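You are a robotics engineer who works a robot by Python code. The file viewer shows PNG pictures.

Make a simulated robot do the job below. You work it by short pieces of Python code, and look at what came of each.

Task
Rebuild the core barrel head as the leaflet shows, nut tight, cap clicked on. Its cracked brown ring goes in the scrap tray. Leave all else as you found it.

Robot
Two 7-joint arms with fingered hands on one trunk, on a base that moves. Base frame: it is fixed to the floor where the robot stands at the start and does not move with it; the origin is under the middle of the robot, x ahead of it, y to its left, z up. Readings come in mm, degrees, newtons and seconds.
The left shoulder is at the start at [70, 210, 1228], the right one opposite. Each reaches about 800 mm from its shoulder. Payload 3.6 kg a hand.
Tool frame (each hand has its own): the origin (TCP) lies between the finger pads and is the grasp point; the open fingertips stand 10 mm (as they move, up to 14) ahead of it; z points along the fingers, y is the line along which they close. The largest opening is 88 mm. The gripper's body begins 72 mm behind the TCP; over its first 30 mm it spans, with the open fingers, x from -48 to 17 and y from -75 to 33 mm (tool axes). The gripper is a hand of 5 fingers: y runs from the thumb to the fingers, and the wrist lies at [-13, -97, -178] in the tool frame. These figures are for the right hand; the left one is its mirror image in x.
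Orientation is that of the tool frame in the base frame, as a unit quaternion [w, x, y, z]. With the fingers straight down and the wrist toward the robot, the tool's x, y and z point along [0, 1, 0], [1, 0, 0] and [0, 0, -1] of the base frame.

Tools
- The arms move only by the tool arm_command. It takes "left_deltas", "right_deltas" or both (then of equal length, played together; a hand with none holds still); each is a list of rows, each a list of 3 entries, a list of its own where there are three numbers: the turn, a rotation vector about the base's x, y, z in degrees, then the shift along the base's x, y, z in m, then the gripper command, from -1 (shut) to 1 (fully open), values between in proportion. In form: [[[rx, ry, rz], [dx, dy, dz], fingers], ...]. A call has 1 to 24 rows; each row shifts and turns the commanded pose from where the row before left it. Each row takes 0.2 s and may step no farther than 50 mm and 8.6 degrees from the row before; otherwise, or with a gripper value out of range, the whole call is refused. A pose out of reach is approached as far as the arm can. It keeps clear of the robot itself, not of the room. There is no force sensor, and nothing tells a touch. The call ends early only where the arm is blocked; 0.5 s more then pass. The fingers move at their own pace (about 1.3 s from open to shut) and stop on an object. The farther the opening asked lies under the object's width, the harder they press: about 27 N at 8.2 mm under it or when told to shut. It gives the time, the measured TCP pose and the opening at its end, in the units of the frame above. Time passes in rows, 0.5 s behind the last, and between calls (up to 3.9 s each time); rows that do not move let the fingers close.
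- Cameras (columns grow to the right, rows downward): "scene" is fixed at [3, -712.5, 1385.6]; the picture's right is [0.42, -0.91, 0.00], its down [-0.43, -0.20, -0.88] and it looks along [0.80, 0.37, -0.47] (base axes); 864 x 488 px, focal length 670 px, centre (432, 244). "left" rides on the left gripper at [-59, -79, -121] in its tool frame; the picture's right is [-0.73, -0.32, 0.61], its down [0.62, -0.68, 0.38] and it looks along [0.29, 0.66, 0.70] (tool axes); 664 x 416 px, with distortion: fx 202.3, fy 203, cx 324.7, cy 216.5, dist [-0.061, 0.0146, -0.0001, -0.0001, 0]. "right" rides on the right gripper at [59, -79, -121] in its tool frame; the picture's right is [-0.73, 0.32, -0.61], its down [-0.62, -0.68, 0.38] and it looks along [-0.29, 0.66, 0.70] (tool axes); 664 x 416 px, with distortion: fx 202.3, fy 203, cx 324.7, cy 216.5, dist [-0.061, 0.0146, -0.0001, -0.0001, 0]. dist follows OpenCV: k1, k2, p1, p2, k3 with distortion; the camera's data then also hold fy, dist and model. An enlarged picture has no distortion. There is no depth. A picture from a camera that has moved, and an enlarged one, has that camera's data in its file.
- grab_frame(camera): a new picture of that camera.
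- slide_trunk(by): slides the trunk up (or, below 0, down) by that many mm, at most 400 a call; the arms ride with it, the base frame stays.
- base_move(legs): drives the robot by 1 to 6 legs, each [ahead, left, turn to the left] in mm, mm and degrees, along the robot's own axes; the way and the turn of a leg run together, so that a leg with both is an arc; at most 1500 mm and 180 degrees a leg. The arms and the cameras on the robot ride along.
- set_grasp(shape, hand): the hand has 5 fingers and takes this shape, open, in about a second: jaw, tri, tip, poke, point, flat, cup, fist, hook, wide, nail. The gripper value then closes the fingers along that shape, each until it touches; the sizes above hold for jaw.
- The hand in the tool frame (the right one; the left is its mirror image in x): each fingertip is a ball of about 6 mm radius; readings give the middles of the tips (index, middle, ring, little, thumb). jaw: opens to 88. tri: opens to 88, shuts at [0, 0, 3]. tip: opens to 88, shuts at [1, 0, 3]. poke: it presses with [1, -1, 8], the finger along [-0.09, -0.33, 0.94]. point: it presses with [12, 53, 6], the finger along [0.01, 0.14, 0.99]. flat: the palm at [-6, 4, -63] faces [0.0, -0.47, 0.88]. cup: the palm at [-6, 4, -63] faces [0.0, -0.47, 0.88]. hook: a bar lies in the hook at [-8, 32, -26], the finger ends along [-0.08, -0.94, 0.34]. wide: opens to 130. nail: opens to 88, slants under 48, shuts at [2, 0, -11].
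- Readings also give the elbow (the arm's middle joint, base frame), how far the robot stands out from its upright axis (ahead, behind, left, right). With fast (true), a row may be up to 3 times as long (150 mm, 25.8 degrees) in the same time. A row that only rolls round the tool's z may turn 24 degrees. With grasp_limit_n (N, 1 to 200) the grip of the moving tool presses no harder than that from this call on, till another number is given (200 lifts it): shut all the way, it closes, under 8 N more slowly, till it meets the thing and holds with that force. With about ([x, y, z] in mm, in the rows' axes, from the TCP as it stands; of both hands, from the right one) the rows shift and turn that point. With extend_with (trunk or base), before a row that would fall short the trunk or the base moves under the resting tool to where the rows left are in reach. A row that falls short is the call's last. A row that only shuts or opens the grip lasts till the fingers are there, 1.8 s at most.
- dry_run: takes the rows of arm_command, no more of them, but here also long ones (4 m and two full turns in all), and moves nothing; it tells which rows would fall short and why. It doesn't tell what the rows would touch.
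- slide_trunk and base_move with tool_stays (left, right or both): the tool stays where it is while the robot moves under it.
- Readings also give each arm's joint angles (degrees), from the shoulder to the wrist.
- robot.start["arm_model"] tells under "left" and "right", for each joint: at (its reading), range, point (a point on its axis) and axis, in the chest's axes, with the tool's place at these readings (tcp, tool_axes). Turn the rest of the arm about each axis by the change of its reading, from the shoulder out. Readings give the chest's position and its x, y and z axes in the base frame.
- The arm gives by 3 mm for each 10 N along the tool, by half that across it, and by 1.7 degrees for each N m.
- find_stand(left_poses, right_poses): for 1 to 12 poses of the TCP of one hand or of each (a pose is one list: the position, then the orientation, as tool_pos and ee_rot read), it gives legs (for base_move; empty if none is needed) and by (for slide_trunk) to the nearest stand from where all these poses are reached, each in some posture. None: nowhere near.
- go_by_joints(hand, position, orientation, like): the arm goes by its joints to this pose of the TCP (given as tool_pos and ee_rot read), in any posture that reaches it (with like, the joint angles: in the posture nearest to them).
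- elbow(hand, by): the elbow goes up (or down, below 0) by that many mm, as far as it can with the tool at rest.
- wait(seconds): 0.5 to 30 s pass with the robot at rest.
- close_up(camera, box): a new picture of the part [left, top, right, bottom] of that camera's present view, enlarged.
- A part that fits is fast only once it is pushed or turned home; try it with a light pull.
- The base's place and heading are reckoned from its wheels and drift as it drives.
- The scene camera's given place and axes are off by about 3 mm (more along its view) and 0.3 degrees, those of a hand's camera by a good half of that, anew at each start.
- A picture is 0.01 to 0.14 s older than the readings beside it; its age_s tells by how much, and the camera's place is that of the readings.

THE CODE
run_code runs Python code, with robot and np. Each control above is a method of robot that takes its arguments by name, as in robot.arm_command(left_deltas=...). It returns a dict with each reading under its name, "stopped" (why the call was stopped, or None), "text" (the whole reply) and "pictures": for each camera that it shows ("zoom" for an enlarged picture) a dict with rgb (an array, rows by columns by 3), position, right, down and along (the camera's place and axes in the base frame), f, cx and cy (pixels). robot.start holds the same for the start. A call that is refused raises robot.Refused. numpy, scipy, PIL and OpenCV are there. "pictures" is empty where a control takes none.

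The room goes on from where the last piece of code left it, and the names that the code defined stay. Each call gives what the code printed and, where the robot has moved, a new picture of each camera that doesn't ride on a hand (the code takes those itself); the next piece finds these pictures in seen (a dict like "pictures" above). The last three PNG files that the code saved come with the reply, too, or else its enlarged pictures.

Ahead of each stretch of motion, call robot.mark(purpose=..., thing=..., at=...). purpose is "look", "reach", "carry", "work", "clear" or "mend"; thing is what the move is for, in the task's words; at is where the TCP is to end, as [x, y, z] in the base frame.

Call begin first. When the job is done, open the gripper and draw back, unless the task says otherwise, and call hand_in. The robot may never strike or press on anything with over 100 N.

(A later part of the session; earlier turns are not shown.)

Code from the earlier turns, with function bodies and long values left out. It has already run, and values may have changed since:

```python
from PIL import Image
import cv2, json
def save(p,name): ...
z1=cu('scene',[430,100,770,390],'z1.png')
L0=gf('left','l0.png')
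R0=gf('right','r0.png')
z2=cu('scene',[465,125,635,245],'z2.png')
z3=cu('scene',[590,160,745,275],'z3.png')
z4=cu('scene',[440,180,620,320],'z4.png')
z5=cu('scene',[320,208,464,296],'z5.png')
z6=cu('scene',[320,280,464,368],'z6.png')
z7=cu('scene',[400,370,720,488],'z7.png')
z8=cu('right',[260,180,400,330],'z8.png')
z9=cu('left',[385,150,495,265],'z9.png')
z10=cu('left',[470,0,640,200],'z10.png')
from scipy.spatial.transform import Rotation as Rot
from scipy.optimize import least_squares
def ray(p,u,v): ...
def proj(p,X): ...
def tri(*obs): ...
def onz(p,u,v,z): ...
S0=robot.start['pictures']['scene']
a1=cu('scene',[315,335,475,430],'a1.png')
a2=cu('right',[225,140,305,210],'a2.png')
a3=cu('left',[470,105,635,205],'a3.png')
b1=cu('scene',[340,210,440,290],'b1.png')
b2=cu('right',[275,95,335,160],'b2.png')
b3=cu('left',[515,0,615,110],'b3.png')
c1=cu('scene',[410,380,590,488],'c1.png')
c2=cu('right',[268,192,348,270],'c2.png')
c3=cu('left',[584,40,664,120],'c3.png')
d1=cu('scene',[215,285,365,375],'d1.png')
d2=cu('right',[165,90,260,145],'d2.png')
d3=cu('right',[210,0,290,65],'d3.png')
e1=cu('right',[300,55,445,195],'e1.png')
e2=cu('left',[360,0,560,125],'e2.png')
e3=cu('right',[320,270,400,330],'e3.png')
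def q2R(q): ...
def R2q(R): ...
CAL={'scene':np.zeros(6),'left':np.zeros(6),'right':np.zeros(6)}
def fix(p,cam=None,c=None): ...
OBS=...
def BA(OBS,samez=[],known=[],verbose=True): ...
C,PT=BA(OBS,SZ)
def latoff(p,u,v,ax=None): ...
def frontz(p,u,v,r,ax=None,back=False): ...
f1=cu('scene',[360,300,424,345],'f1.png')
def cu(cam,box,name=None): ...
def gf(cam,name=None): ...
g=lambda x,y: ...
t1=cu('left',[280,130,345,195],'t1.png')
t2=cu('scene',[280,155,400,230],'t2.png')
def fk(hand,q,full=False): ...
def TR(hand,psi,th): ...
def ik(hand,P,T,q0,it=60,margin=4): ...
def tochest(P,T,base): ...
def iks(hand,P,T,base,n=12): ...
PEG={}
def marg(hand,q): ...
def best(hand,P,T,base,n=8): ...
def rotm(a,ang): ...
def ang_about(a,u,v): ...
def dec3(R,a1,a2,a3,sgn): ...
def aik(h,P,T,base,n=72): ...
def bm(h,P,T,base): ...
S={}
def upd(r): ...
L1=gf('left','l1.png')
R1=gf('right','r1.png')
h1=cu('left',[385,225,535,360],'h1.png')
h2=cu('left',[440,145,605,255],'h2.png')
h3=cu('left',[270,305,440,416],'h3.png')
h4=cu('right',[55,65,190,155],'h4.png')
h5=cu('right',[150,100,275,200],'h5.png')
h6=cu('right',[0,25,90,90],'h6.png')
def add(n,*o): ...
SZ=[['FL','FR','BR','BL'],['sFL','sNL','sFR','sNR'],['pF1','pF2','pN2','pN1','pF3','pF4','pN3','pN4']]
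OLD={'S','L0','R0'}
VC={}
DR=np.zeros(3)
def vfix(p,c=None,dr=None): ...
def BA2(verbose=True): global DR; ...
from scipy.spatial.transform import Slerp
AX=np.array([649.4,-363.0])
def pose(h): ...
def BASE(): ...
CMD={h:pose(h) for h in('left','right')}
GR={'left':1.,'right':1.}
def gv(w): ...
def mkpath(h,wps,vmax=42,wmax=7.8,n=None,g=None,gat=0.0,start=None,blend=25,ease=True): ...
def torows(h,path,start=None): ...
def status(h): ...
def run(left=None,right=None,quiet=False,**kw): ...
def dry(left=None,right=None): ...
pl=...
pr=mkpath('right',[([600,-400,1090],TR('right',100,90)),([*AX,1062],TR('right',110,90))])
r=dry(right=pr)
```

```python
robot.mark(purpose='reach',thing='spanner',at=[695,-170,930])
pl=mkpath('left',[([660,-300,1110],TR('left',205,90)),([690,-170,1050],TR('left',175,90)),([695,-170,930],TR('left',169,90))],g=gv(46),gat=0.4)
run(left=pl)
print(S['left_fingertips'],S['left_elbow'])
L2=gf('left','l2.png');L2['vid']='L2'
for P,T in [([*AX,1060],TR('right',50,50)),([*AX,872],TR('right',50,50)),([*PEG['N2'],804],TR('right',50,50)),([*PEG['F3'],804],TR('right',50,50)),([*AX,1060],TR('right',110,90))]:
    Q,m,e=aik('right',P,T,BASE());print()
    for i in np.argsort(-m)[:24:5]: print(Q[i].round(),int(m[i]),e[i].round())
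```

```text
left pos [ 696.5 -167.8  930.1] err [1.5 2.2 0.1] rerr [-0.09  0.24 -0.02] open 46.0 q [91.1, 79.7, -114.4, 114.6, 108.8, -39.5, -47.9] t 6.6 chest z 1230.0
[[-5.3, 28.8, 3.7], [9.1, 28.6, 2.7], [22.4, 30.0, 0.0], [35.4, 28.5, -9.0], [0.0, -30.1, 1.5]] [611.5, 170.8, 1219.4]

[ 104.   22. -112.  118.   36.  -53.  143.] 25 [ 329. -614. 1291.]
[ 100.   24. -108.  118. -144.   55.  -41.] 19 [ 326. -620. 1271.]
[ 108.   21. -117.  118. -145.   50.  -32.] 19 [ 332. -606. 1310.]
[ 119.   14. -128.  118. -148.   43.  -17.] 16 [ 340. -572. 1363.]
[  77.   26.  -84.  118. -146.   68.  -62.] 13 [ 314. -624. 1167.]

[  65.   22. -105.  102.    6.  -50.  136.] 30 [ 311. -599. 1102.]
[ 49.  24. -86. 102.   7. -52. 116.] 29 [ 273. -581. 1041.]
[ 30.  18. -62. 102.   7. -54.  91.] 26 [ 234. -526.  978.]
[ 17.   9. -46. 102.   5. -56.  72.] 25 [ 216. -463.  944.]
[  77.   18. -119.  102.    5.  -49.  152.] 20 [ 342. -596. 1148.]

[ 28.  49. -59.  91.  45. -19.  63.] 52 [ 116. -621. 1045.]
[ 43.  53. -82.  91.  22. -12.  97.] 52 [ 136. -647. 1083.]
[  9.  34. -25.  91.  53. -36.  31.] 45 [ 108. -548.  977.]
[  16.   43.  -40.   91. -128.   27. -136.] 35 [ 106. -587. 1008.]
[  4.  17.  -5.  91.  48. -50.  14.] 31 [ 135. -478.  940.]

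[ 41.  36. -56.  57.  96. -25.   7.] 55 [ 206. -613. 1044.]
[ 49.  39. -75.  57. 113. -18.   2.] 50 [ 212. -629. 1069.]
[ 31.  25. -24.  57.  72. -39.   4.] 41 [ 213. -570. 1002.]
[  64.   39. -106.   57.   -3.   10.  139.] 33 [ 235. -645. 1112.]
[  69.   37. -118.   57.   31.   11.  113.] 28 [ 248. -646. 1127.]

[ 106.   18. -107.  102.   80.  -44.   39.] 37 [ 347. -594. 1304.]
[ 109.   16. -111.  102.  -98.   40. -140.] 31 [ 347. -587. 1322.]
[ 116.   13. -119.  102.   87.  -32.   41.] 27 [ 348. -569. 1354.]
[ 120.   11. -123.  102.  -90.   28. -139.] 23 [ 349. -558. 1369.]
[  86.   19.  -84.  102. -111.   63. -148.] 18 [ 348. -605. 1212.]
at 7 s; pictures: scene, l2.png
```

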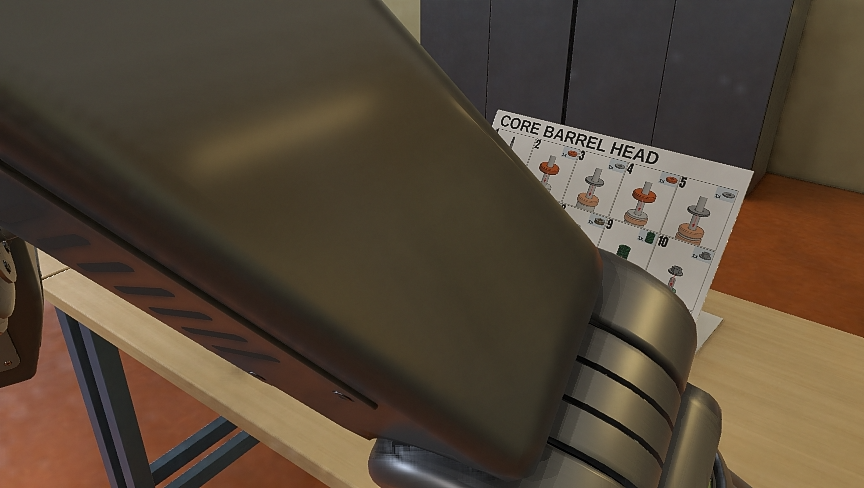

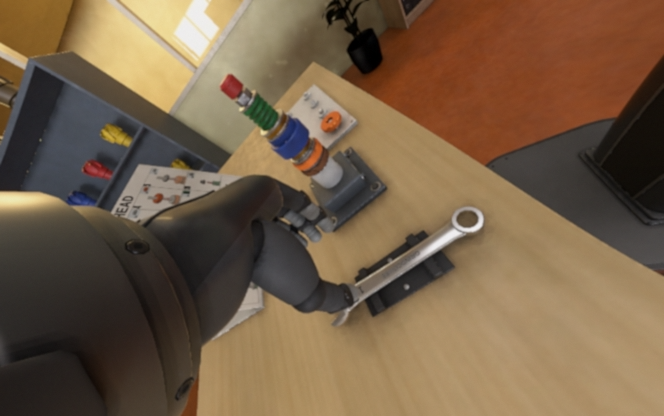

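```python
def fkb(h,q):
    P,T,J=fk(h,q,True);A=np.array(S['chest axes']).T;c=np.array(S['chest position'])
    return A@P+c,A@T,A@J[3][0]+c,A@J[5][0]+c
Pg=[635,-385,1085];Tg=TR('right',110,90)
Q,m,e=aik('right',Pg,Tg,BASE());k=np.where(Q[:,5]<0)[0];qg=Q[k[m[k].argmax()]];print(qg)
q0=np.array(S['right_joint angles'])
for s in np.linspace(0,1,9):
    P,T,E,W=fkb('right',q0+(qg-q0)*s);print(P.round(),E.round(),W.round())
i1=cu('left',[345,195,495,330],'i1.png');i2=cu('left',[205,65,395,235],'i2.png');i1['vid']=i2['vid']='L2'
```

```text
[ 109.69   22.28 -107.16  104.84   85.12  -43.99   34.69]
[ 235. -729. 1091.] [  19. -520. 1474.] [ 148. -685. 1269.]
[ 258. -752. 1072.] [ -41. -552. 1406.] [ 133. -701. 1223.]
[ 305. -758. 1044.] [ -61. -587. 1327.] [ 157. -709. 1173.]
[ 379. -739. 1021.] [ -39. -624. 1255.] [ 216. -706. 1137.]
[ 467. -692. 1016.] [  18. -657. 1207.] [ 298. -688. 1127.]
[ 550. -619. 1030.] [  98. -679. 1191.] [ 385. -649. 1144.]
[ 608. -531. 1054.] [ 185. -681. 1211.] [ 462. -590. 1181.]
[ 634. -447. 1074.] [ 264. -658. 1259.] [ 517. -514. 1225.]
[ 635. -385. 1084.] [ 324. -608. 1322.] [ 548. -430. 1262.]
at 7 s; pictures: i1.png, i2.png
```

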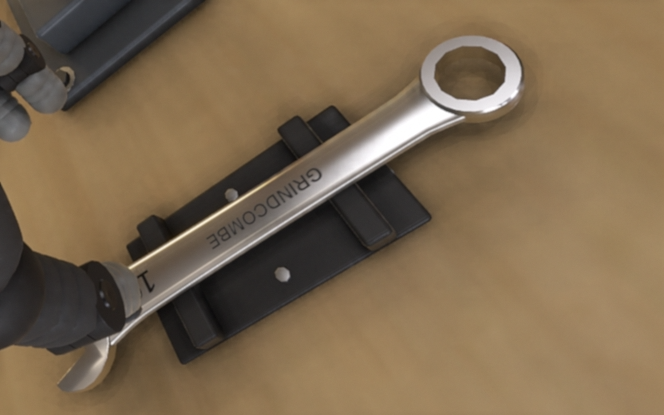

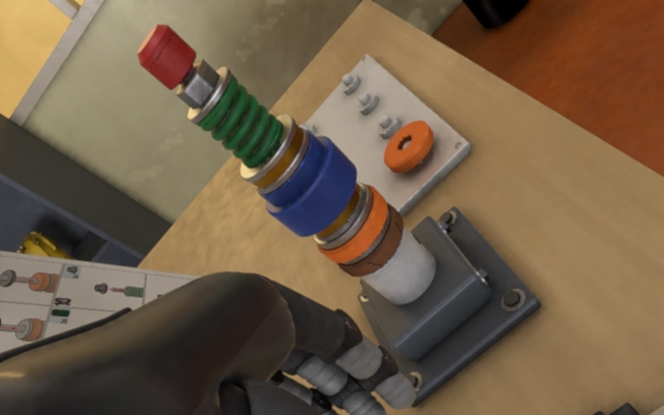

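```python
robot.mark(purpose='reach',thing='red cap',at=[649,-363,1017])
r=upd(robot.go_by_joints(hand='right',position=Pg,orientation=R2q(Tg),like=qg.tolist()));CMD['right']=(np.array(Pg,float),Tg);status('right')
r=upd(robot.set_grasp(shape='tri',hand='right'));print(S['right_fingertips'],S['right_opening']);status('right')
R2=gf('right','r2.png');R2['vid']='R2'
```

```text
right pos [ 634.5 -384.4 1084.4] err [-0.5  0.6 -0.6] rerr [ 0.07  0.09 -0.05] open 87.8 q [110.7, 22.3, -107.2, 105.6, 85.4, -44.0, 35.5] t 10.6 chest z 1226.6
[[6.6, 49.3, 2.0], [-6.5, 49.8, 2.9], [-21.0, -5.7, -44.1], [-30.7, -6.7, -46.9], [0.1, -50.2, 1.2]] 86.2
right pos [ 634.5 -384.6 1084.5] err [-0.5  0.4 -0.5] rerr [ 0.23  0.12 -0.21] open 86.2 q [110.7, 22.4, -107.2, 105.6, 85.5, -44.0, 35.5] t 11.5 chest z 1226.6
at 11 s; pictures: scene, r2.png
```

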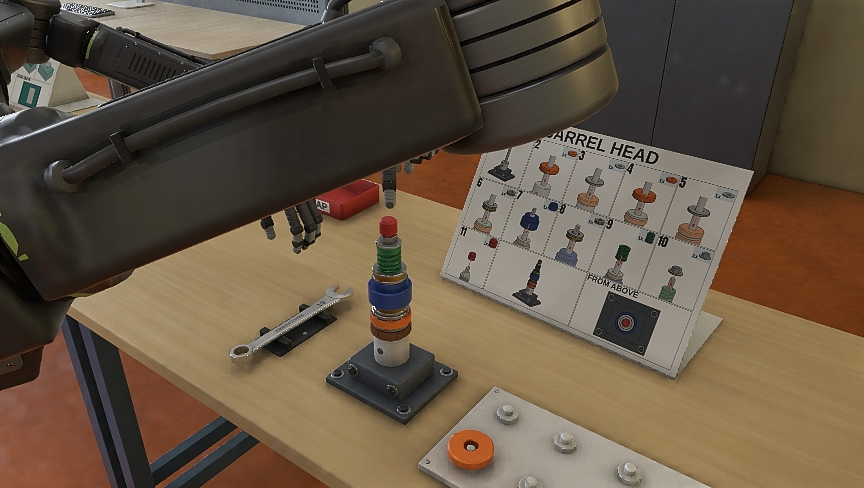

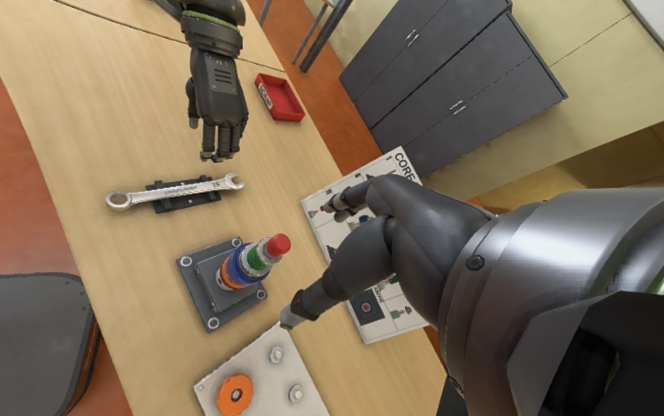

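```python
j1=cu('right',[165,225,305,340],'j1.png');j2=cu('right',[185,315,335,416],'j2.png');j3=cu('right',[98,160,252,225],'j3.png')
for p in (j1,j2,j3):p['vid']='R2'
```

```text
at 11 s; pictures: j1.png, j2.png, j3.png
```

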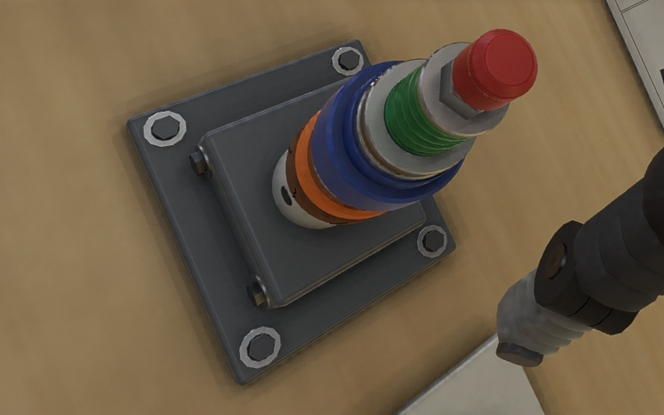

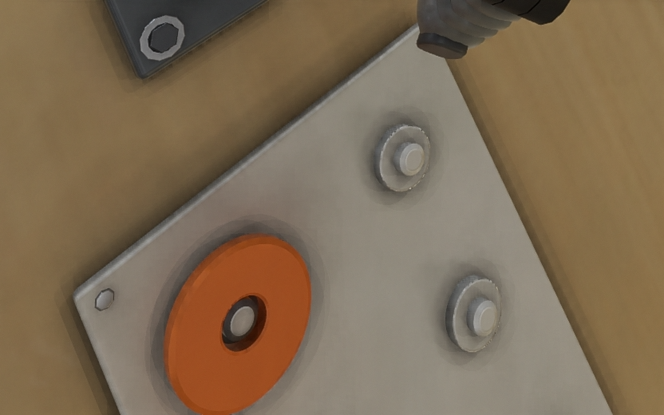

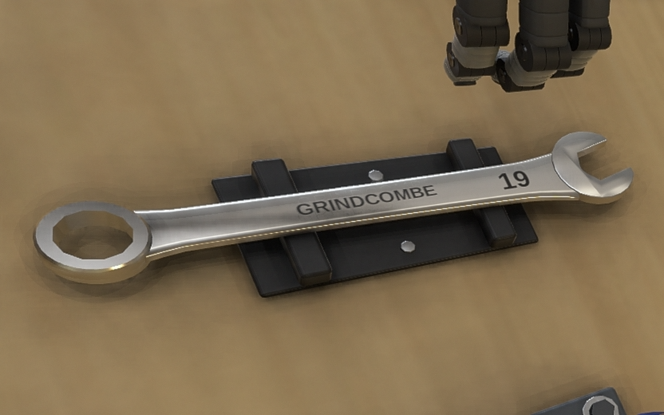

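```python
add('FL',(j1,166,127),(i2,511,298));add('FR',(j1,263,347),(j2,165,38),(i2,448,215));add('BR',(j1,435,240));add('BL',(j1,350,60))
add('cap',(j1,510,60));add('dot',(j1,286,195))
add('sNL',(j2,105,299),(i2,459,145));add('pF1',(j2,412,158));add('pF2',(j2,487,317));add('pN1',(j2,244,321))
add('pN2',(i2,384,118));add('pN3',(i2,364,96));add('pN4',(i2,346,77))
add('rs',(j3,407,246),(i1,231,195));add('ringc',(j3,93,235),(i1,471,73));add('rs2',(j3,375,175),(i1,282,274),(z9,275,219))
SZ.append(['rs','rs2'])
BA2()
def tipsW(h):
    P,T=pose(h);return np.array(S[h+'_fingertips'])@T.T+P
def circ(c,r,n=48,T=np.eye(3)):
    a=np.linspace(0,2*np.pi,n+1);return np.array(c)+np.c_[r*np.cos(a),r*np.sin(a),0*a]@T.T
def draw(p,q,curves=[],balls=[],pts=[],name=None,k=1.5):
    im=cv2.resize(np.ascontiguousarray(p['rgb']),None,fx=k,fy=k,interpolation=cv2.INTER_CUBIC)
    tr=lambda uv:np.round(((uv+0.5)*k-0.5)*16).astype(np.int32)
    for c in curves: cv2.polylines(im,[tr(proj(q,c))],False,(0,255,255),1,cv2.LINE_AA,4)
    for b in balls:
        d=b-q['position'];D=np.linalg.norm(d);d/=D;u=np.cross(d,[0.1,0.2,1]);u/=np.linalg.norm(u)
        if d@q['along']>0.2: cv2.polylines(im,[tr(proj(q,circ(b,6,32,np.c_[u,np.cross(d,u),d])))],False,(255,255,0),1,cv2.LINE_AA,4)
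    for b in pts: cv2.circle(im,tuple(int(x) for x in tr(proj(q,b))[0]),32,(255,0,255),-1,cv2.LINE_AA,4)
    if name: Image.fromarray(im).save(name)
    return im
def look(cam,P,half,q=None,vid=None):
    """close-up around world point(s) P with half-size in mm"""
    f=q or gf(cam);P=np.atleast_2d(P)
    if cam=='scene': f['vid']='S';f=vfix(f)
    c=np.concatenate([P+half*np.array(d) for d in [f['right'],-f['right'],f['down'],-f['down']]]);uv=proj(f,c)
    H,W=f['rgb'].shape[:2];lo=np.maximum(uv.min(0),0);hi=np.minimum(uv.max(0),[W,H])
    p=cu(cam,[lo[0],lo[1],hi[0],hi[1]]);p['vid']='S' if cam=='scene' else vid
    return p
tw=tipsW('right')
k1=look('right',tw[[0,1,4]],15,vid='R2');draw(k1,fix(k1,c=np.zeros(6)),balls=tw,name='k1.png')
k2=look('scene',tw[[0,1,4]],20);draw(k2,vfix(k2),balls=tw,name='k2.png')
k3=look('left',np.r_[tw[[0,1,4]],[[*AX,1020]]],15,vid='L2');draw(k3,vfix(k3),balls=tw,name='k3.png')
```

```text
DR [ 5.61 -5.27  0.75] 49.129161609967824
L0 [-0.99 -0.5   1.34 -0.03  0.17 -0.27]
L1 [ 0.67 -2.15  2.46 -0.23  0.06 -0.07]
L2 [ 0.11 -0.2   0.62 -0.   -0.08 -0.48]
R0 [-0.5   0.72 -5.77 -0.15 -0.03  0.11]
R1 [-1.13 -0.05 -3.92 -0.15 -0.1   0.03]
R2 [ 0.43 -1.21 -4.79 -0.16  0.08  0.12]
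S [ 2.17  3.05  2.65  0.02  0.12 -0.27]
FL [ 616.13 -297.42  795.4 ] [[0.6, -0.2], [0.1, 0.1], [0.4, 0.1], [-0.2, 1.5], [0.3, -0.5], [0.5, -0.1]]
FR [ 593.35 -411.71  795.4 ] [[-0.0, 0.6], [-0.3, 0.3], [0.1, -0.9], [-0.6, -0.1], [0.6, 0.5], [0.1, -0.8], [-0.5, 0.2], [-0.2, -0.3], [-2.1, 2.2]]
BR [ 685.65 -429.55  795.42] [[0.3, -0.4], [-1.3, 0.4], [-0.1, -0.1], [-0.3, -0.5], [-0.1, 0.5], [-0.4, -0.2]]
BL [ 708.4  -315.58  795.42] [[1.0, 1.0], [0.0, 1.3], [-0.1, -1.6]]
dot [ 628.12 -359.18  842.99] [[-0.5, -1.5], [-1.7, 0.5], [0.2, 0.5], [0.6, -1.7], [1.1, 0.1]]
sFL [ 680.71 -505.2   789.84] [[0.2, 0.2], [-0.3, -0.1], [-0.0, 0.2], [-0.5, -0.0], [0.0, 0.2]]
sNL [ 529.69 -475.62  789.8 ] [[-0.1, -0.7], [-0.1, -0.3], [0.4, -1.0], [-0.8, 0.2], [0.6, 0.9], [0.1, -0.5]]
pF1 [ 639.64 -534.31  805.62] [[-0.3, 0.2], [-0.1, -1.6], [-0.6, 1.7], [0.6, 0.6], [0.8, 0.5]]
pF2 [ 624.16 -612.89  805.59] [[0.2, 0.0], [0.6, -0.0], [0.2, 0.2], [0.1, -0.6], [-0.4, -1.1], [-0.3, 0.7]]
pN2 [ 541.08 -596.48  805.62] [[-0.2, 0.5], [0.8, -1.0], [0.0, 0.9], [0.7, 0.5], [-0.3, -0.7], [-0.3, 0.1]]
pN1 [ 556.81 -518.32  805.65] [[0.5, 0.0], [-1.2, 1.1], [-0.5, -0.4], [-0.1, 1.7], [-0.6, -2.1]]
rs [ 683.38 -196.77  784.55] [[0.3, -0.2], [-0.0, -0.4], [0.0, -0.0], [0.0, 0.2], [0.7, -0.3]]
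ringc [ 587.45 -157.84  804.22] [[-0.8, -0.1], [0.0, 1.2], [-1.4, -0.9], [-0.2, 0.0], [-0.5, -0.2]]
lTL [1066.49 -348.15 1046.79] [[0.1, 0.4], [0.2, -0.3]]
lTR [ 964.58 -753.27 1043.4 ] [[-0.0, -0.2], [-0.1, 0.2]]
g1 [ 948.6  -407.64  866.62] [[-0.1, 0.2], [-0.2, -0.2]]
g2 [ 906.02 -395.94  791.34] [[0.0, -0.1], [0.1, 0.1]]
g3 [ 907.01 -561.82  866.94] [[-0.2, 0.7], [-0.6, -1.0]]
g4 [1011.11 -341.59  942.85] [[-0.1, -0.3], [0.3, 0.8], [2.0, 0.3]]
cap [ 651.45 -363.77 1025.68] [[-0.2, 1.6], [2.4, -3.2], [0.0, -0.2], [-0.1, -0.0]]
pF3 [ 608.44 -691.14  805.6 ] [[1.2, 0.7], [0.1, -0.4], [0.6, -1.2]]
pF4 [ 593.52 -769.51  805.61] [[0.2, 0.8], [1.1, -0.4]]
pN3 [ 525.52 -675.24  805.61] [[0.0, 0.2], [0.2, -0.2], [-0.4, -0.4]]
pN4 [ 510.16 -753.35  805.61] [[0.1, -0.8], [-0.7, 0.1], [0.1, -0.3], [0.9, 0.1]]
sFR [ 619.69 -812.42  789.83] [[-0.2, -0.1], [-0.2, 0.5]]
sNR [ 469.09 -783.24  789.83] [[-0.3, -0.8], [-0.3, 0.2], [-0.7, 0.2]]
rs2 [ 691.16 -157.68  784.56] [[0.0, 0.4], [0.2, 0.4], [0.2, -0.1]]
at 11 s; pictures: k1.png, k2.png, k3.png
```

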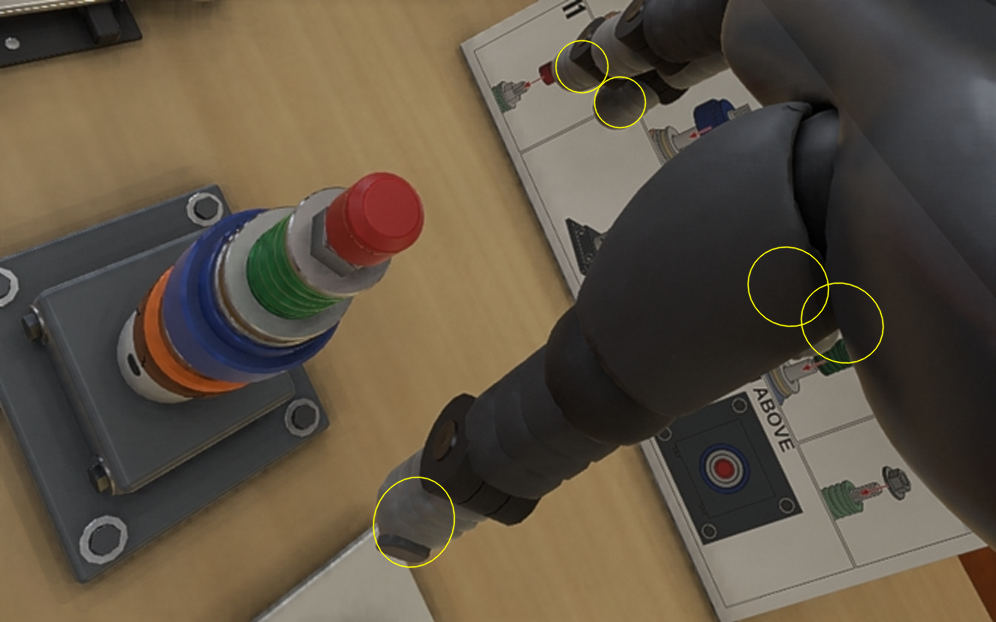

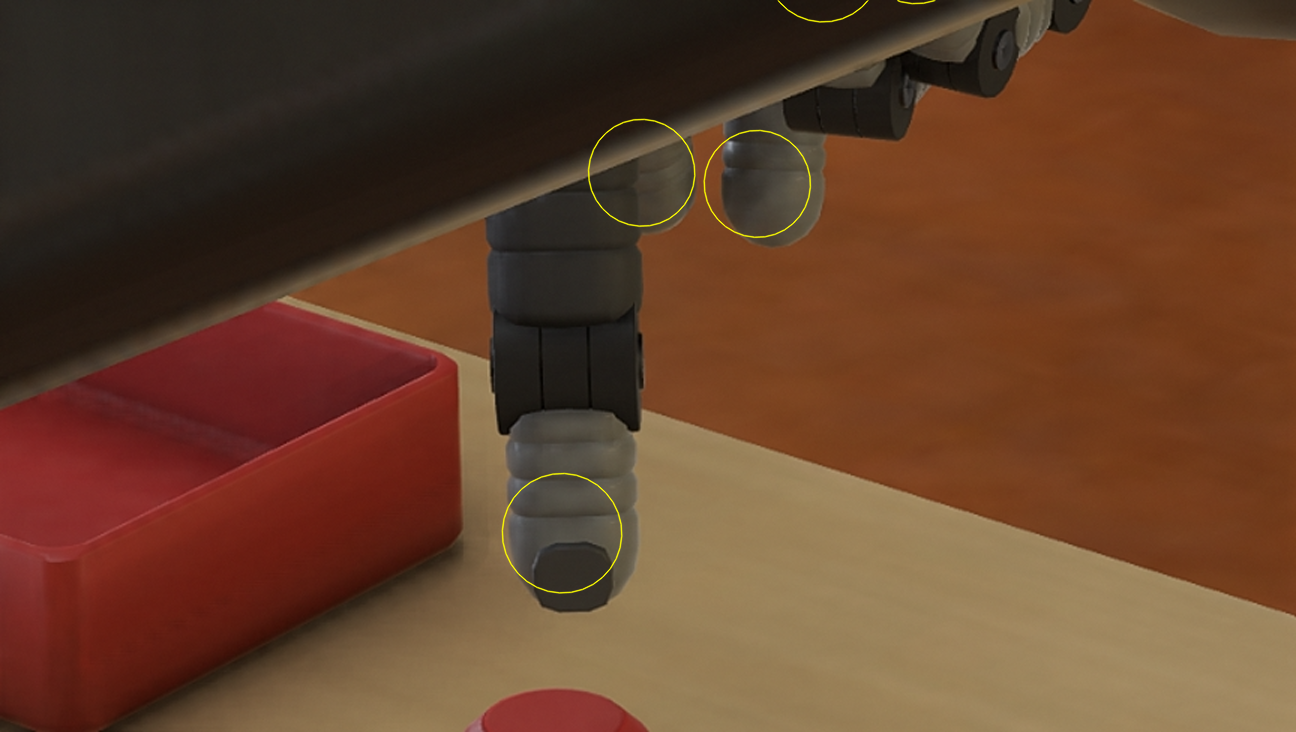

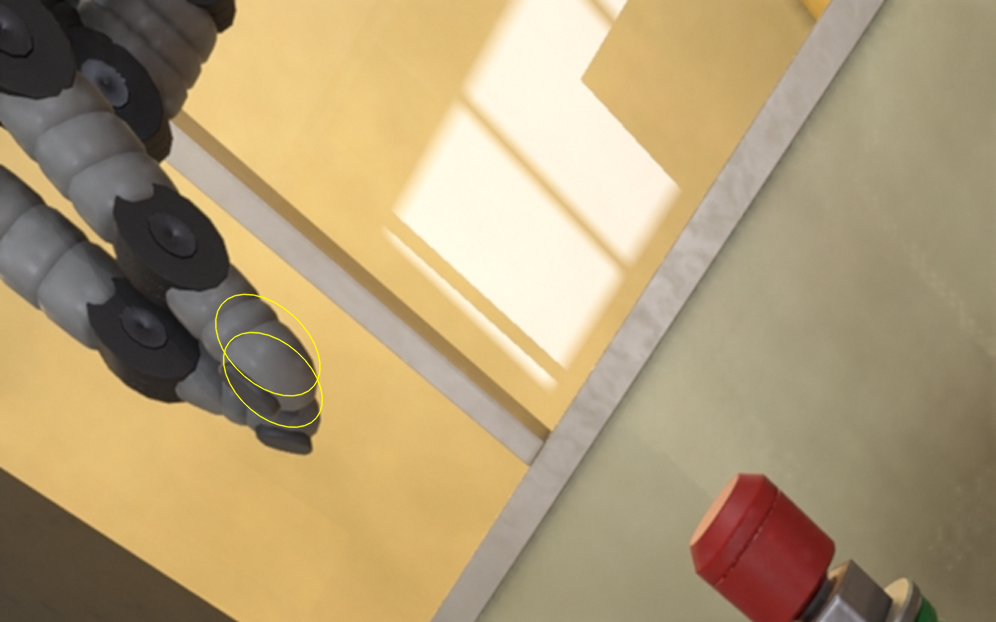

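```python
KNOWN=[(tw[1],k2,773/1.5,196/1.5,4),(tw[4],k2,573/1.5,545/1.5,5),(tw[0],k2,646/1.5,183/1.5,5)]
VN={}
def vfix(p,c=None,dr=None):
    vid=p.get('vid')
    if p['cam']=='scene': vid='S'
    if c is None: c=CAL[p['cam']]+VN.get(vid,0)
    q=fix(p,c=c)
    if vid in OLD:
        dr=DR if dr is None else dr
        Rz=Rot.from_euler('z',dr[2],degrees=True).as_matrix();c0=np.array([200,-170,0.])
        q['position']=Rz@(q['position']-c0)+c0+[dr[0],dr[1],0]
        for k in('right','down','along'): q[k]=Rz@q[k]
    return q
def BA3(verbose=True):
    global DR
    cams=['scene','left','right'];names=list(OBS);vids=sorted({o[0]['vid'] for n in names for o in OBS[n]}-{'S'});nv=len(vids)
    X0=np.array([PT[n] if n in PT else tri(*[(vfix(p),u,v) for p,u,v in OBS[n]])[0] for n in names])
    sm=np.array([[3,3,5,.3,.3,.3],[1.7,1.7,3.5,.2,.2,.25],[1.7,1.7,3.5,.2,.2,.25]]);sn=np.array([.5,.5,.5,.1,.1,.1])
    pics={}
    for i,n in enumerate(names):
        for p,u,v in OBS[n]: pics.setdefault(id(p),[p,[],[]]);pics[id(p)][1].append(i);pics[id(p)][2].append((u,v))
    o=21+6*nv
    def res(x):
        M=x[3:21].reshape(3,6);Cc=x[21:o].reshape(-1,6);X=x[o:].reshape(-1,3);r=[x[:3]/[10,10,1.],(M/sm).ravel(),(Cc/sn).ravel()]
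        cc=lambda p:M[cams.index(p['cam'])]+(Cc[vids.index(p['vid'])] if p['vid'] in vids else 0)
        for p,idx,uv in pics.values():
            q=vfix(p,cc(p),x[:3]);s=np.maximum(1.0,0.2*p['f']/np.linalg.norm(X0[idx]-p['position'],axis=1))
            r.append(((proj(q,X[idx])-uv)/s[:,None]).ravel())
        for P,p,u,v,s in KNOWN: r.append((proj(vfix(p,cc(p),x[:3]),P)[0]-[u,v])/s)
        for g in SZ:
            z=X[[names.index(n) for n in g],2];r.append((z-z.mean())/0.1)
        return np.concatenate(r)
    s=least_squares(res,np.r_[DR,np.concatenate([CAL[c] for c in cams]),np.concatenate([VN.get(v,np.zeros(6)) for v in vids]),X0.ravel()],loss='soft_l1',x_scale='jac')
    DR=s.x[:3]
    for i,c in enumerate(cams): CAL[c]=s.x[3+6*i:9+6*i]
    for i,v in enumerate(vids): VN[v]=s.x[21+6*i:27+6*i]
    PT.update(zip(names,s.x[o:].reshape(-1,3)))
    print('DR',DR,s.cost,CAL);[print(v,VN[v]) for v in vids]
    print([np.round(proj(vfix(p),P)[0]-[u,v],1).tolist() for P,p,u,v,_ in KNOWN])
    if verbose:
        for n in names: print(n,PT[n],np.round(np.abs([proj(vfix(p),PT[n])[0]-[u,v] for p,u,v in OBS[n]]).max(),1))
    print('stand centre',np.mean([PT[k] for k in('FL','FR','BR','BL')],0))
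BA3()
```

```text
DR [ 3.88 -5.02  0.74] 49.796702944871946 {'scene': array([ 1.61,  0.84,  2.42, -0.  ,  0.18, -0.43]), 'left': array([-0.36, -1.23,  0.34, -0.03,  0.  , -0.41]), 'right': array([ 0.1 , -0.73, -6.31, -0.12,  0.09, -0.02])}
L0 [-0.07  0.06 -0.03  0.    0.03 -0.02]
L1 [ 0.04  0.04  0.17 -0.06  0.01  0.11]
L2 [-0.   -0.2  -0.13  0.04 -0.04 -0.17]
R0 [-0.03  0.07  0.13 -0.03  0.01  0.01]
R1 [-0.08  0.12 -0.13 -0.03 -0.05 -0.04]
R2 [ 0.12 -0.27 -0.05  0.02  0.06  0.03]
[[-5.2, -0.9], [-1.2, -0.3], [2.5, 0.2]]
FL [ 615.18 -297.84  796.97] 1.8
FR [ 592.68 -411.98  796.99] 2.3
BR [ 685.05 -429.77  797.  ] 1.3
BL [ 707.48 -315.83  797.  ] 1.7
dot [ 627.18 -359.41  844.69] 1.7
sFL [ 680.37 -505.41  791.45] 0.5
sNL [ 529.17 -475.9   791.41] 1.0
pF1 [ 639.23 -534.52  807.35] 1.6
pF2 [ 623.94 -613.13  807.33] 1.1
pN2 [ 540.74 -596.74  807.35] 1.1
pN1 [ 556.3  -518.57  807.38] 1.9
rs [ 682.33 -197.23  785.89] 0.6
ringc [ 586.36 -158.43  805.43] 1.8
lTL [1065.93 -347.5  1048.52] 0.5
lTR [ 964.35 -752.85 1046.15] 0.1
g1 [ 948.17 -407.53  868.39] 0.3
g2 [ 905.77 -396.    792.92] 0.1
g3 [ 906.92 -561.75  868.88] 1.4
g4 [1010.37 -341.32  944.66] 2.1
cap [ 649.8  -363.74 1027.71] 3.6
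pF3 [ 608.46 -691.53  807.33] 1.2
pF4 [ 593.71 -770.26  807.35] 1.2
pN3 [ 525.35 -675.69  807.34] 0.8
pN4 [ 510.09 -754.11  807.34] 0.7
sFR [ 620.1  -813.46  791.44] 0.6
sNR [ 469.01 -784.25  791.45] 0.8
rs2 [ 690.02 -158.14  785.9 ] 0.3
stand centre [ 650.1  -363.86  796.99]
at 11 s; pictures: none, as the robot has not moved
```

```python
AX=np.array([650.0,-363.8])
for k in PEG: PEG[k]=PT['p'+k][:2].copy()
def hold(h,n=1,g=None,start=None):
    P,T=start or CMD[h];return [(P.copy(),T.copy(),GR[h] if g is None else g)]*n
def grip(h,g,**kw):
    r=run(**{h:hold(h,1,g)},**kw);print(S[h+'_fingertips']);return r
robot.mark(purpose='reach',thing='red cap',at=[650,-363.8,1019])
p=mkpath('right',[([*AX,1052],None),([*AX,1019],None)],vmax=20,g=gv(42))
run(right=p);print(S['right_fingertips'])
tw=tipsW('right');print(tw)
k1=look('right',[*AX,1017],35);draw(k1,vfix(k1),balls=tw[[0,1,4]],curves=[circ([*AX,1024.8],11)],name='k1.png')
k2=look('scene',[*AX,1017],35);draw(k2,vfix(k2),balls=tw[[0,1,4]],curves=[circ([*AX,1024.8],11)],name='k2.png')
k3=look('left',[*AX,1017],35,vid='L2');draw(k3,vfix(k3),balls=tw[[0,1,4]],curves=[circ([*AX,1024.8],11)],name='k3.png')
```

```text
right pos [ 648.1 -363.9 1019.7] err [-1.9 -0.1  0.7] rerr [ 0.23  0.12 -0.21] open 41.0 q [104.5, 16.5, -111.5, 102.7, 74.3, -39.6, 43.6] t 13.0 chest z 1226.5
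[[6.8, 27.0, 4.3], [-7.0, 27.2, 3.0], [-21.2, -5.5, -47.7], [-30.0, -6.5, -52.4], [0.0, -27.4, 2.9]]
[[ 671.19 -348.34 1015.41]
 [ 676.06 -361.27 1016.65]
 [ 650.2  -385.9  1067.31]
 [ 652.25 -394.53 1071.97]
 [ 622.31 -373.17 1016.82]]
at 13 s; pictures: scene, k1.png, k2.png, k3.png
```

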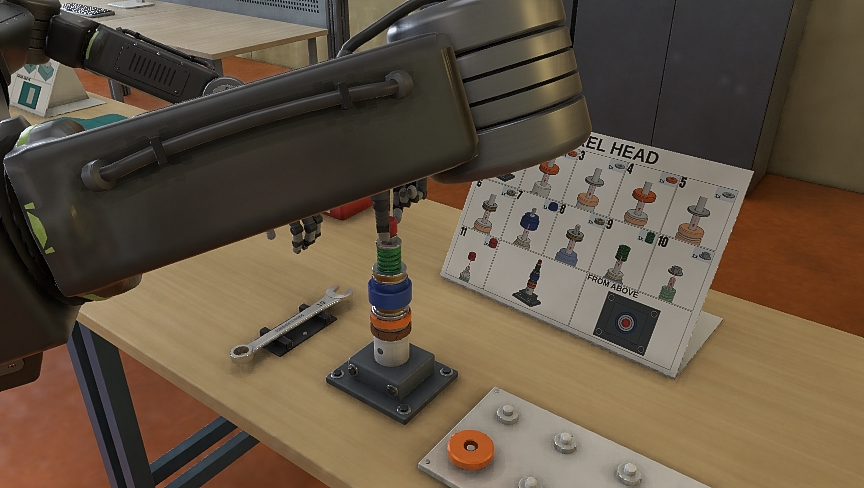

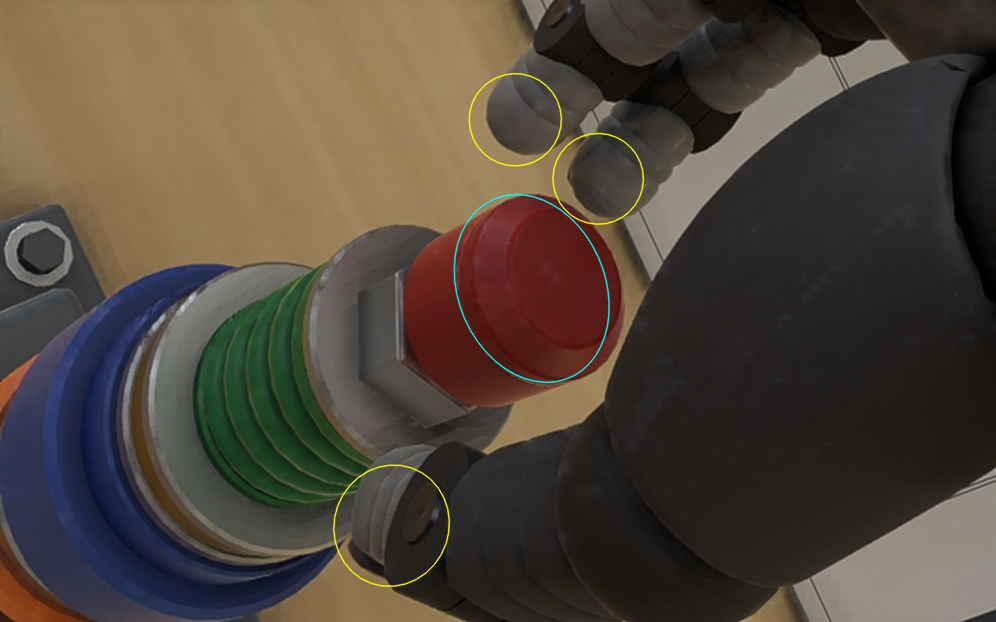

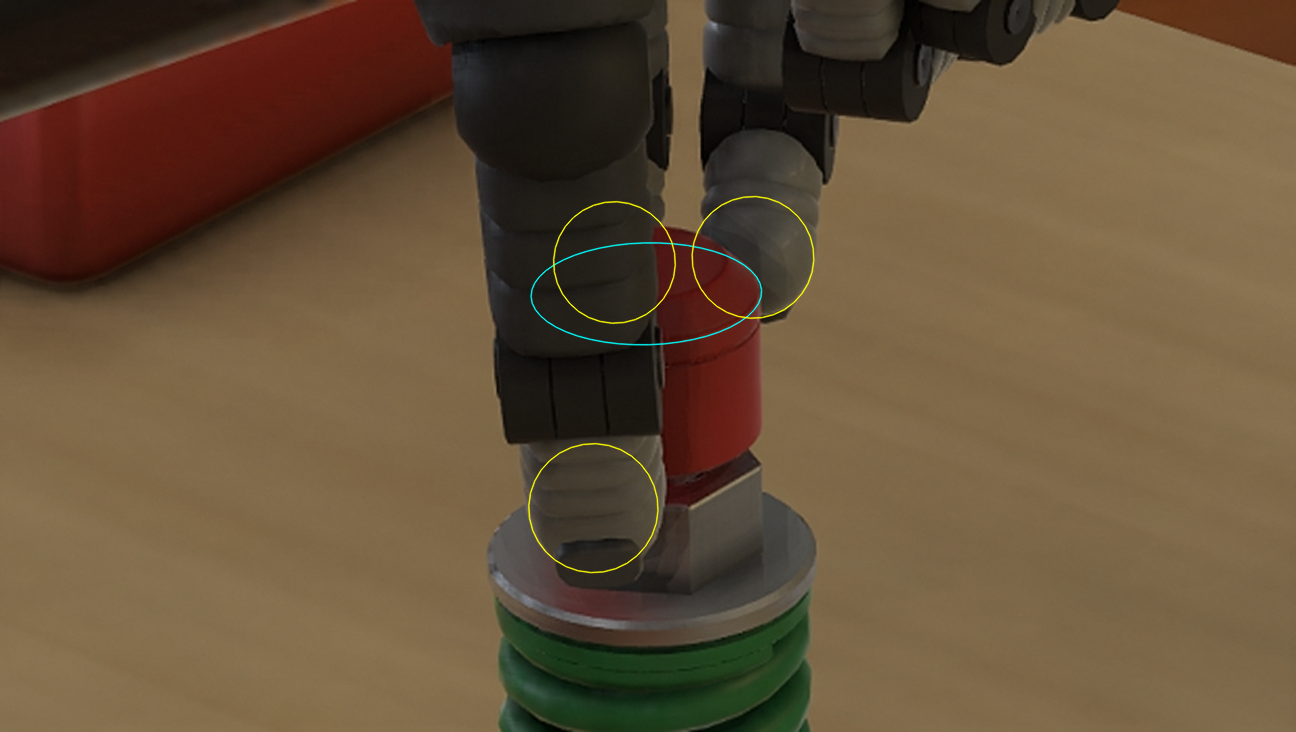

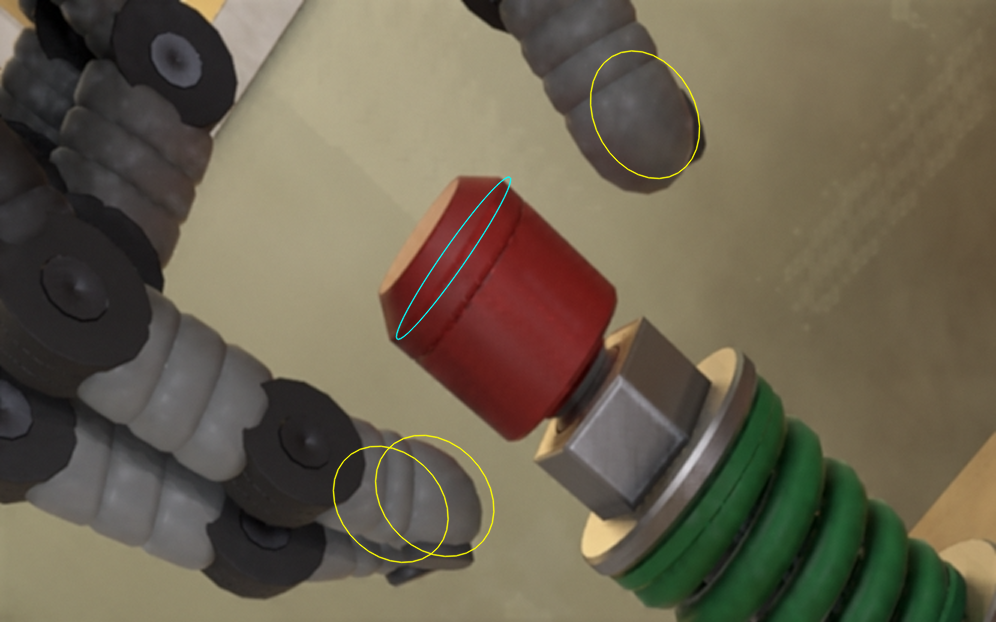

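```python
k1['vid']='R3'
KNOWN+=[(tw[0],k1,528/1.5,113/1.5,3),(tw[1],k1,611/1.5,174/1.5,3),(tw[4],k3,637/1.5,128/1.5,5),(tw[0],k3,425/1.5,497/1.5,5),(tw[1],k2,762/1.5,258/1.5,4),(tw[4],k2,594/1.5,510/1.5,5)]
add('cap',(k1,557/1.5,281/1.5),(k3,420/1.5,236/1.5))
BA3(False);print(PT['cap'],PT['pN1'],PT['pF1'])
CMD['right']=pose('right')
robot.mark(purpose='work',thing='red cap',at=[650,-363.8,1060])
run(right=mkpath('right',[([*AX,1019.3],TR('right',110,90))],g=gv(30)))
grip('right',-1)
run(right=mkpath('right',[([*AX,1031],None)],vmax=4,ease=False)+mkpath('right',[([*AX,1055],None)],vmax=12,start=(np.r_[AX,1031],CMD['right'][1])))
print(S['right_fingertips'])
k3=look('left',[*AX,1025],40,vid='L2');save(k3,'k3.png')
k2=look('scene',[*AX,1025],40);save(k2,'k2.png')
```

```text
DR [ 4.01 -4.85  0.74] 55.12410917457233 {'scene': array([ 1.25,  0.72,  2.59, -0.03,  0.19, -0.35]), 'left': array([ 0.32, -1.46,  0.3 , -0.05, -0.03, -0.32]), 'right': array([-0.41, -0.57, -6.22, -0.14,  0.04,  0.03])}
L0 [-0.17  0.07 -0.11  0.01  0.04 -0.04]
L1 [ 0.02  0.22  0.03 -0.09  0.02  0.12]
L2 [ 0.17 -0.55  0.09  0.05 -0.08 -0.1 ]
R0 [ 0.09  0.04  0.08 -0.02  0.04  0.01]
R1 [-0.1   0.16 -0.13 -0.04 -0.05 -0.05]
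R2 [ 0.4  -0.22 -0.08  0.04  0.08  0.04]
R3 [-0.46 -0.04  0.06 -0.   -0.05  0.  ]
[[-4.2, -1.8], [0.3, -0.8], [3.5, -0.6], [-2.5, 3.0], [-2.6, 1.7], [-1.1, -4.8], [0.7, 3.9], [-4.9, -1.6], [1.1, -2.2]]
stand centre [ 649.64 -363.55  797.11]
[ 649.29 -363.79 1027.85] [ 555.87 -518.05  807.34] [ 638.69 -534.06  807.31]
right pos [ 651.8 -363.8 1018.5] err [ 1.8  0.  -0.8] rerr [-0.25  0.04 -0.05] open 30.8 q [104.4, 16.0, -111.5, 102.1, 74.2, -39.8, 43.5] t 13.7 chest z 1226.5
right pos [ 651.3 -364.9 1018.1] err [ 1.3 -1.1 -1.2] rerr [-0.35  0.1   0.36] open 9.1 q [104.4, 16.1, -111.5, 102.2, 74.4, -39.7, 42.9] t 15.8 chest z 1226.5
[[10.8, 7.4, 3.2], [-7.2, 10.1, 2.7], [-20.5, -5.1, -52.0], [-29.3, -7.5, -57.2], [-1.1, -16.0, 1.7]]
right pos [ 651.3 -363.3 1053.7] err [ 1.3  0.5 -1.3] rerr [-0.25  0.04  0.36] open 9.8 q [107.4, 17.0, -108.5, 102.2, 80.5, -42.5, 39.1] t 17.6 chest z 1226.5
[[7.7, 5.8, 1.2], [-9.1, 13.5, 4.8], [-20.8, -4.4, -55.4], [-30.5, -5.1, -59.8], [-5.3, -11.8, 0.8]]
at 18 s; pictures: scene, k3.png, k2.png
```

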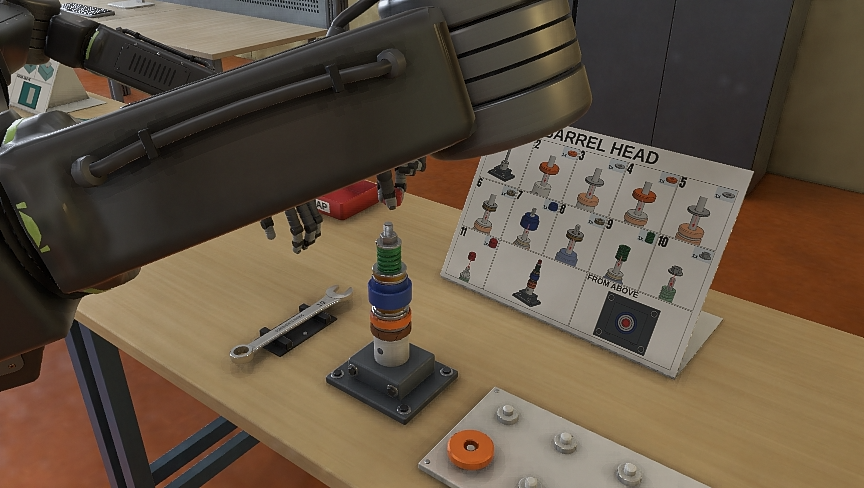

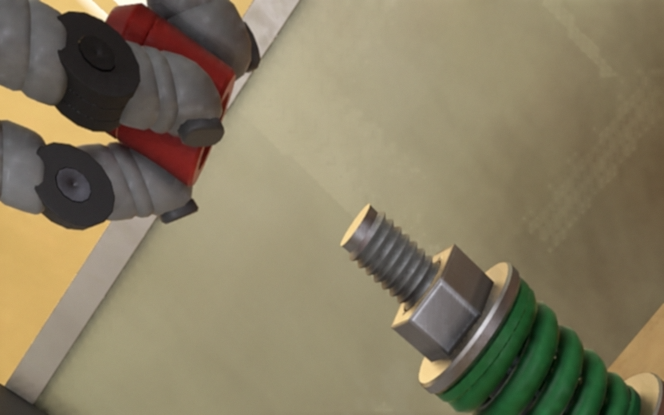

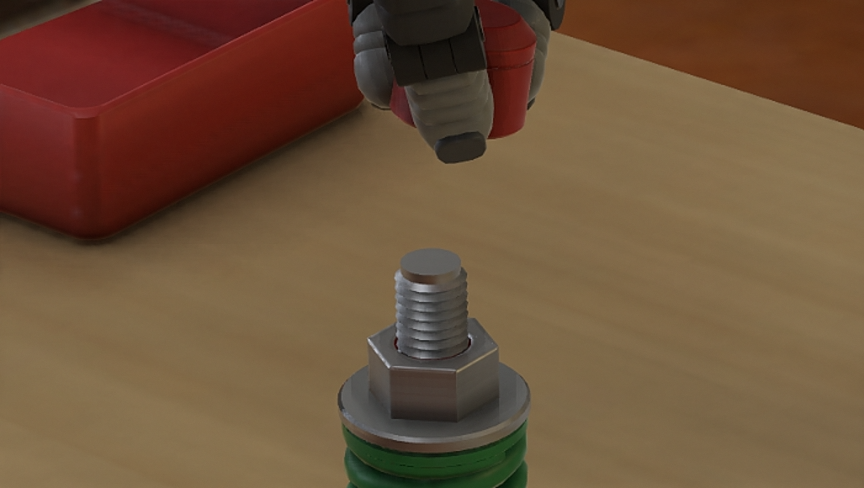

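```python
CMD['right']=(CMD['right'][0]+[1.9,.1,-.7],Rot.from_rotvec(np.radians([-.23,-.12,.21])).as_matrix()@CMD['right'][1])
print(tri((vfix(k2),431,262),(vfix(k3),356,226)))
q=vfix(k2)
hv=[onz(q,u,v,1007) for u,v in [(368,338),(391,368),(458,370),(499,347),(474,319)]]
print([(np.round(np.hypot(*(h[:2]-AX)),1),np.round(np.degrees(np.arctan2(*(h[:2]-AX)[::-1])),1)) for h in hv])
print([(P,bm('right',P,TR('right',110,90),BASE())) for P in ([545,-305,792],[535,-365,792])])
P,T=pose('right')
k4=look('left',P,25,vid='L2');k5=look('right',P,30)
draw(k4,vfix(k4),curves=[circ(P+[0,-2,-7],11),circ(P+[0,-2,8],11)],name='k4.png');draw(k5,vfix(k5),curves=[circ(P+[0,-2,-7],11),circ(P+[0,-2,8],11)],name='k5.png')
```

```text
(array([ 649.57, -363.7 , 1021.7 ]), [0.14, 0.14])
[(np.float64(11.1), np.float64(109.4)), (np.float64(11.5), np.float64(170.4)), (np.float64(10.9), np.float64(-130.9)), (np.float64(10.8), np.float64(-73.9)), (np.float64(10.3), np.float64(-10.9))]
[([545, -305, 792], 32), ([535, -365, 792], 36)]
at 18 s; pictures: k4.png, k5.png
```

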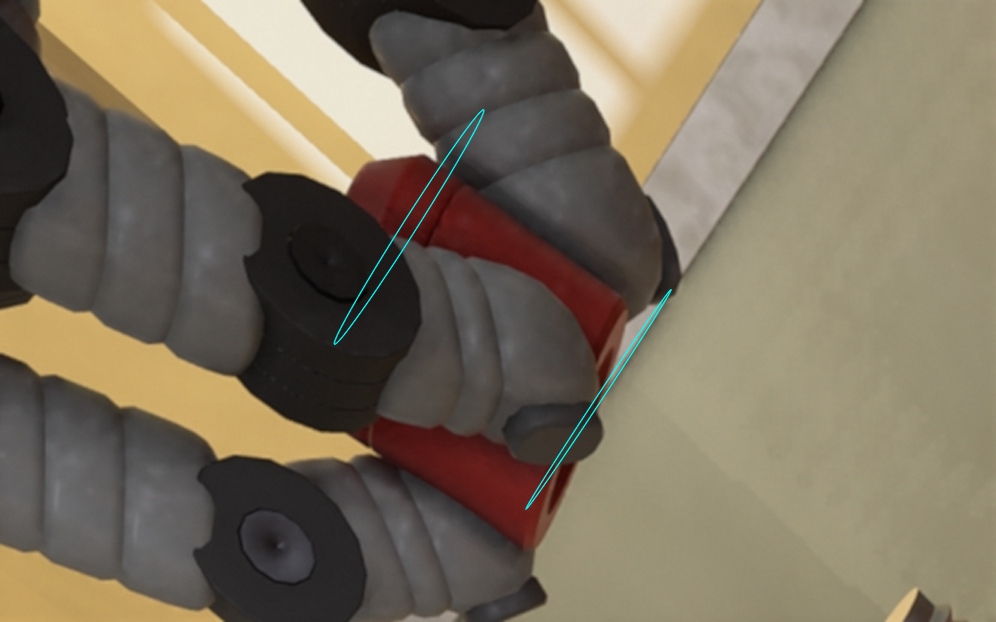

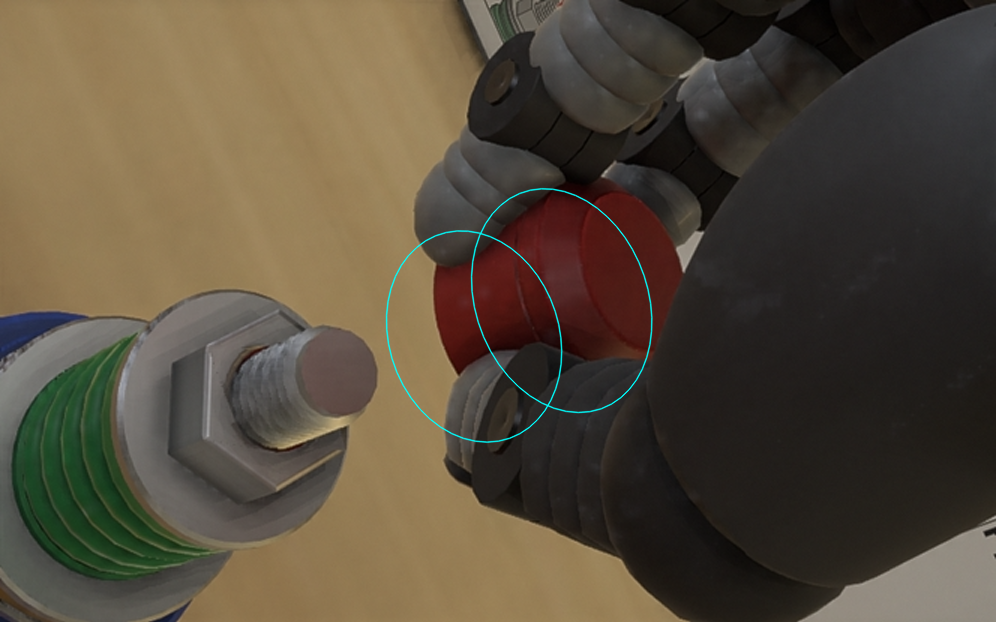

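```python
AX=np.array([649.6,-363.7])
m1=cu('scene',[222,278,362,372],'m1.png');m1['vid']='S'
CAPP=np.array([548,-305.])
robot.mark(purpose='carry',thing='red cap',at=[548,-305,795])
T=TR('right',110,90)
p=mkpath('right',[([575,-315,1045],T),([*CAPP,960],T),([*CAPP,815],T)])
dry(right=p)
run(right=p)
k1=look('scene',[*CAPP,800],35);save(k1,'k1.png')
k2=look('left',[*CAPP,800],35,vid='L2');draw(k2,vfix(k2),balls=tipsW('right')[[0,1,4]],name='k2.png')
print(S['right_fingertips'])
```

```text
9 rows: every row is in reach
right fingertips at the last pose, as now bent (base frame): [[550.0, -297.0, 813.0], [564.0, -310.0, 810.0], [551.0, -326.0, 870.0], [554.0, -336.0, 874.0], [539.0, -315.0, 814.0]]
right pos [ 546.7 -304.6  814.8] err [-1.3  0.4 -0.2] rerr [0.16 0.03 0.36] open 0.2 q [76.4, 13.8, -122.4, 109.3, 21.6, -45.7, 77.1] t 20.0 chest z 1227.2
[[8.7, 4.9, 4.8], [-7.5, -1.6, -0.1], [-20.2, -6.3, -46.9], [-30.1, -6.5, -52.6], [2.2, -0.9, 0.5]]
at 21 s; pictures: scene, m1.png, k1.png, k2.png
```

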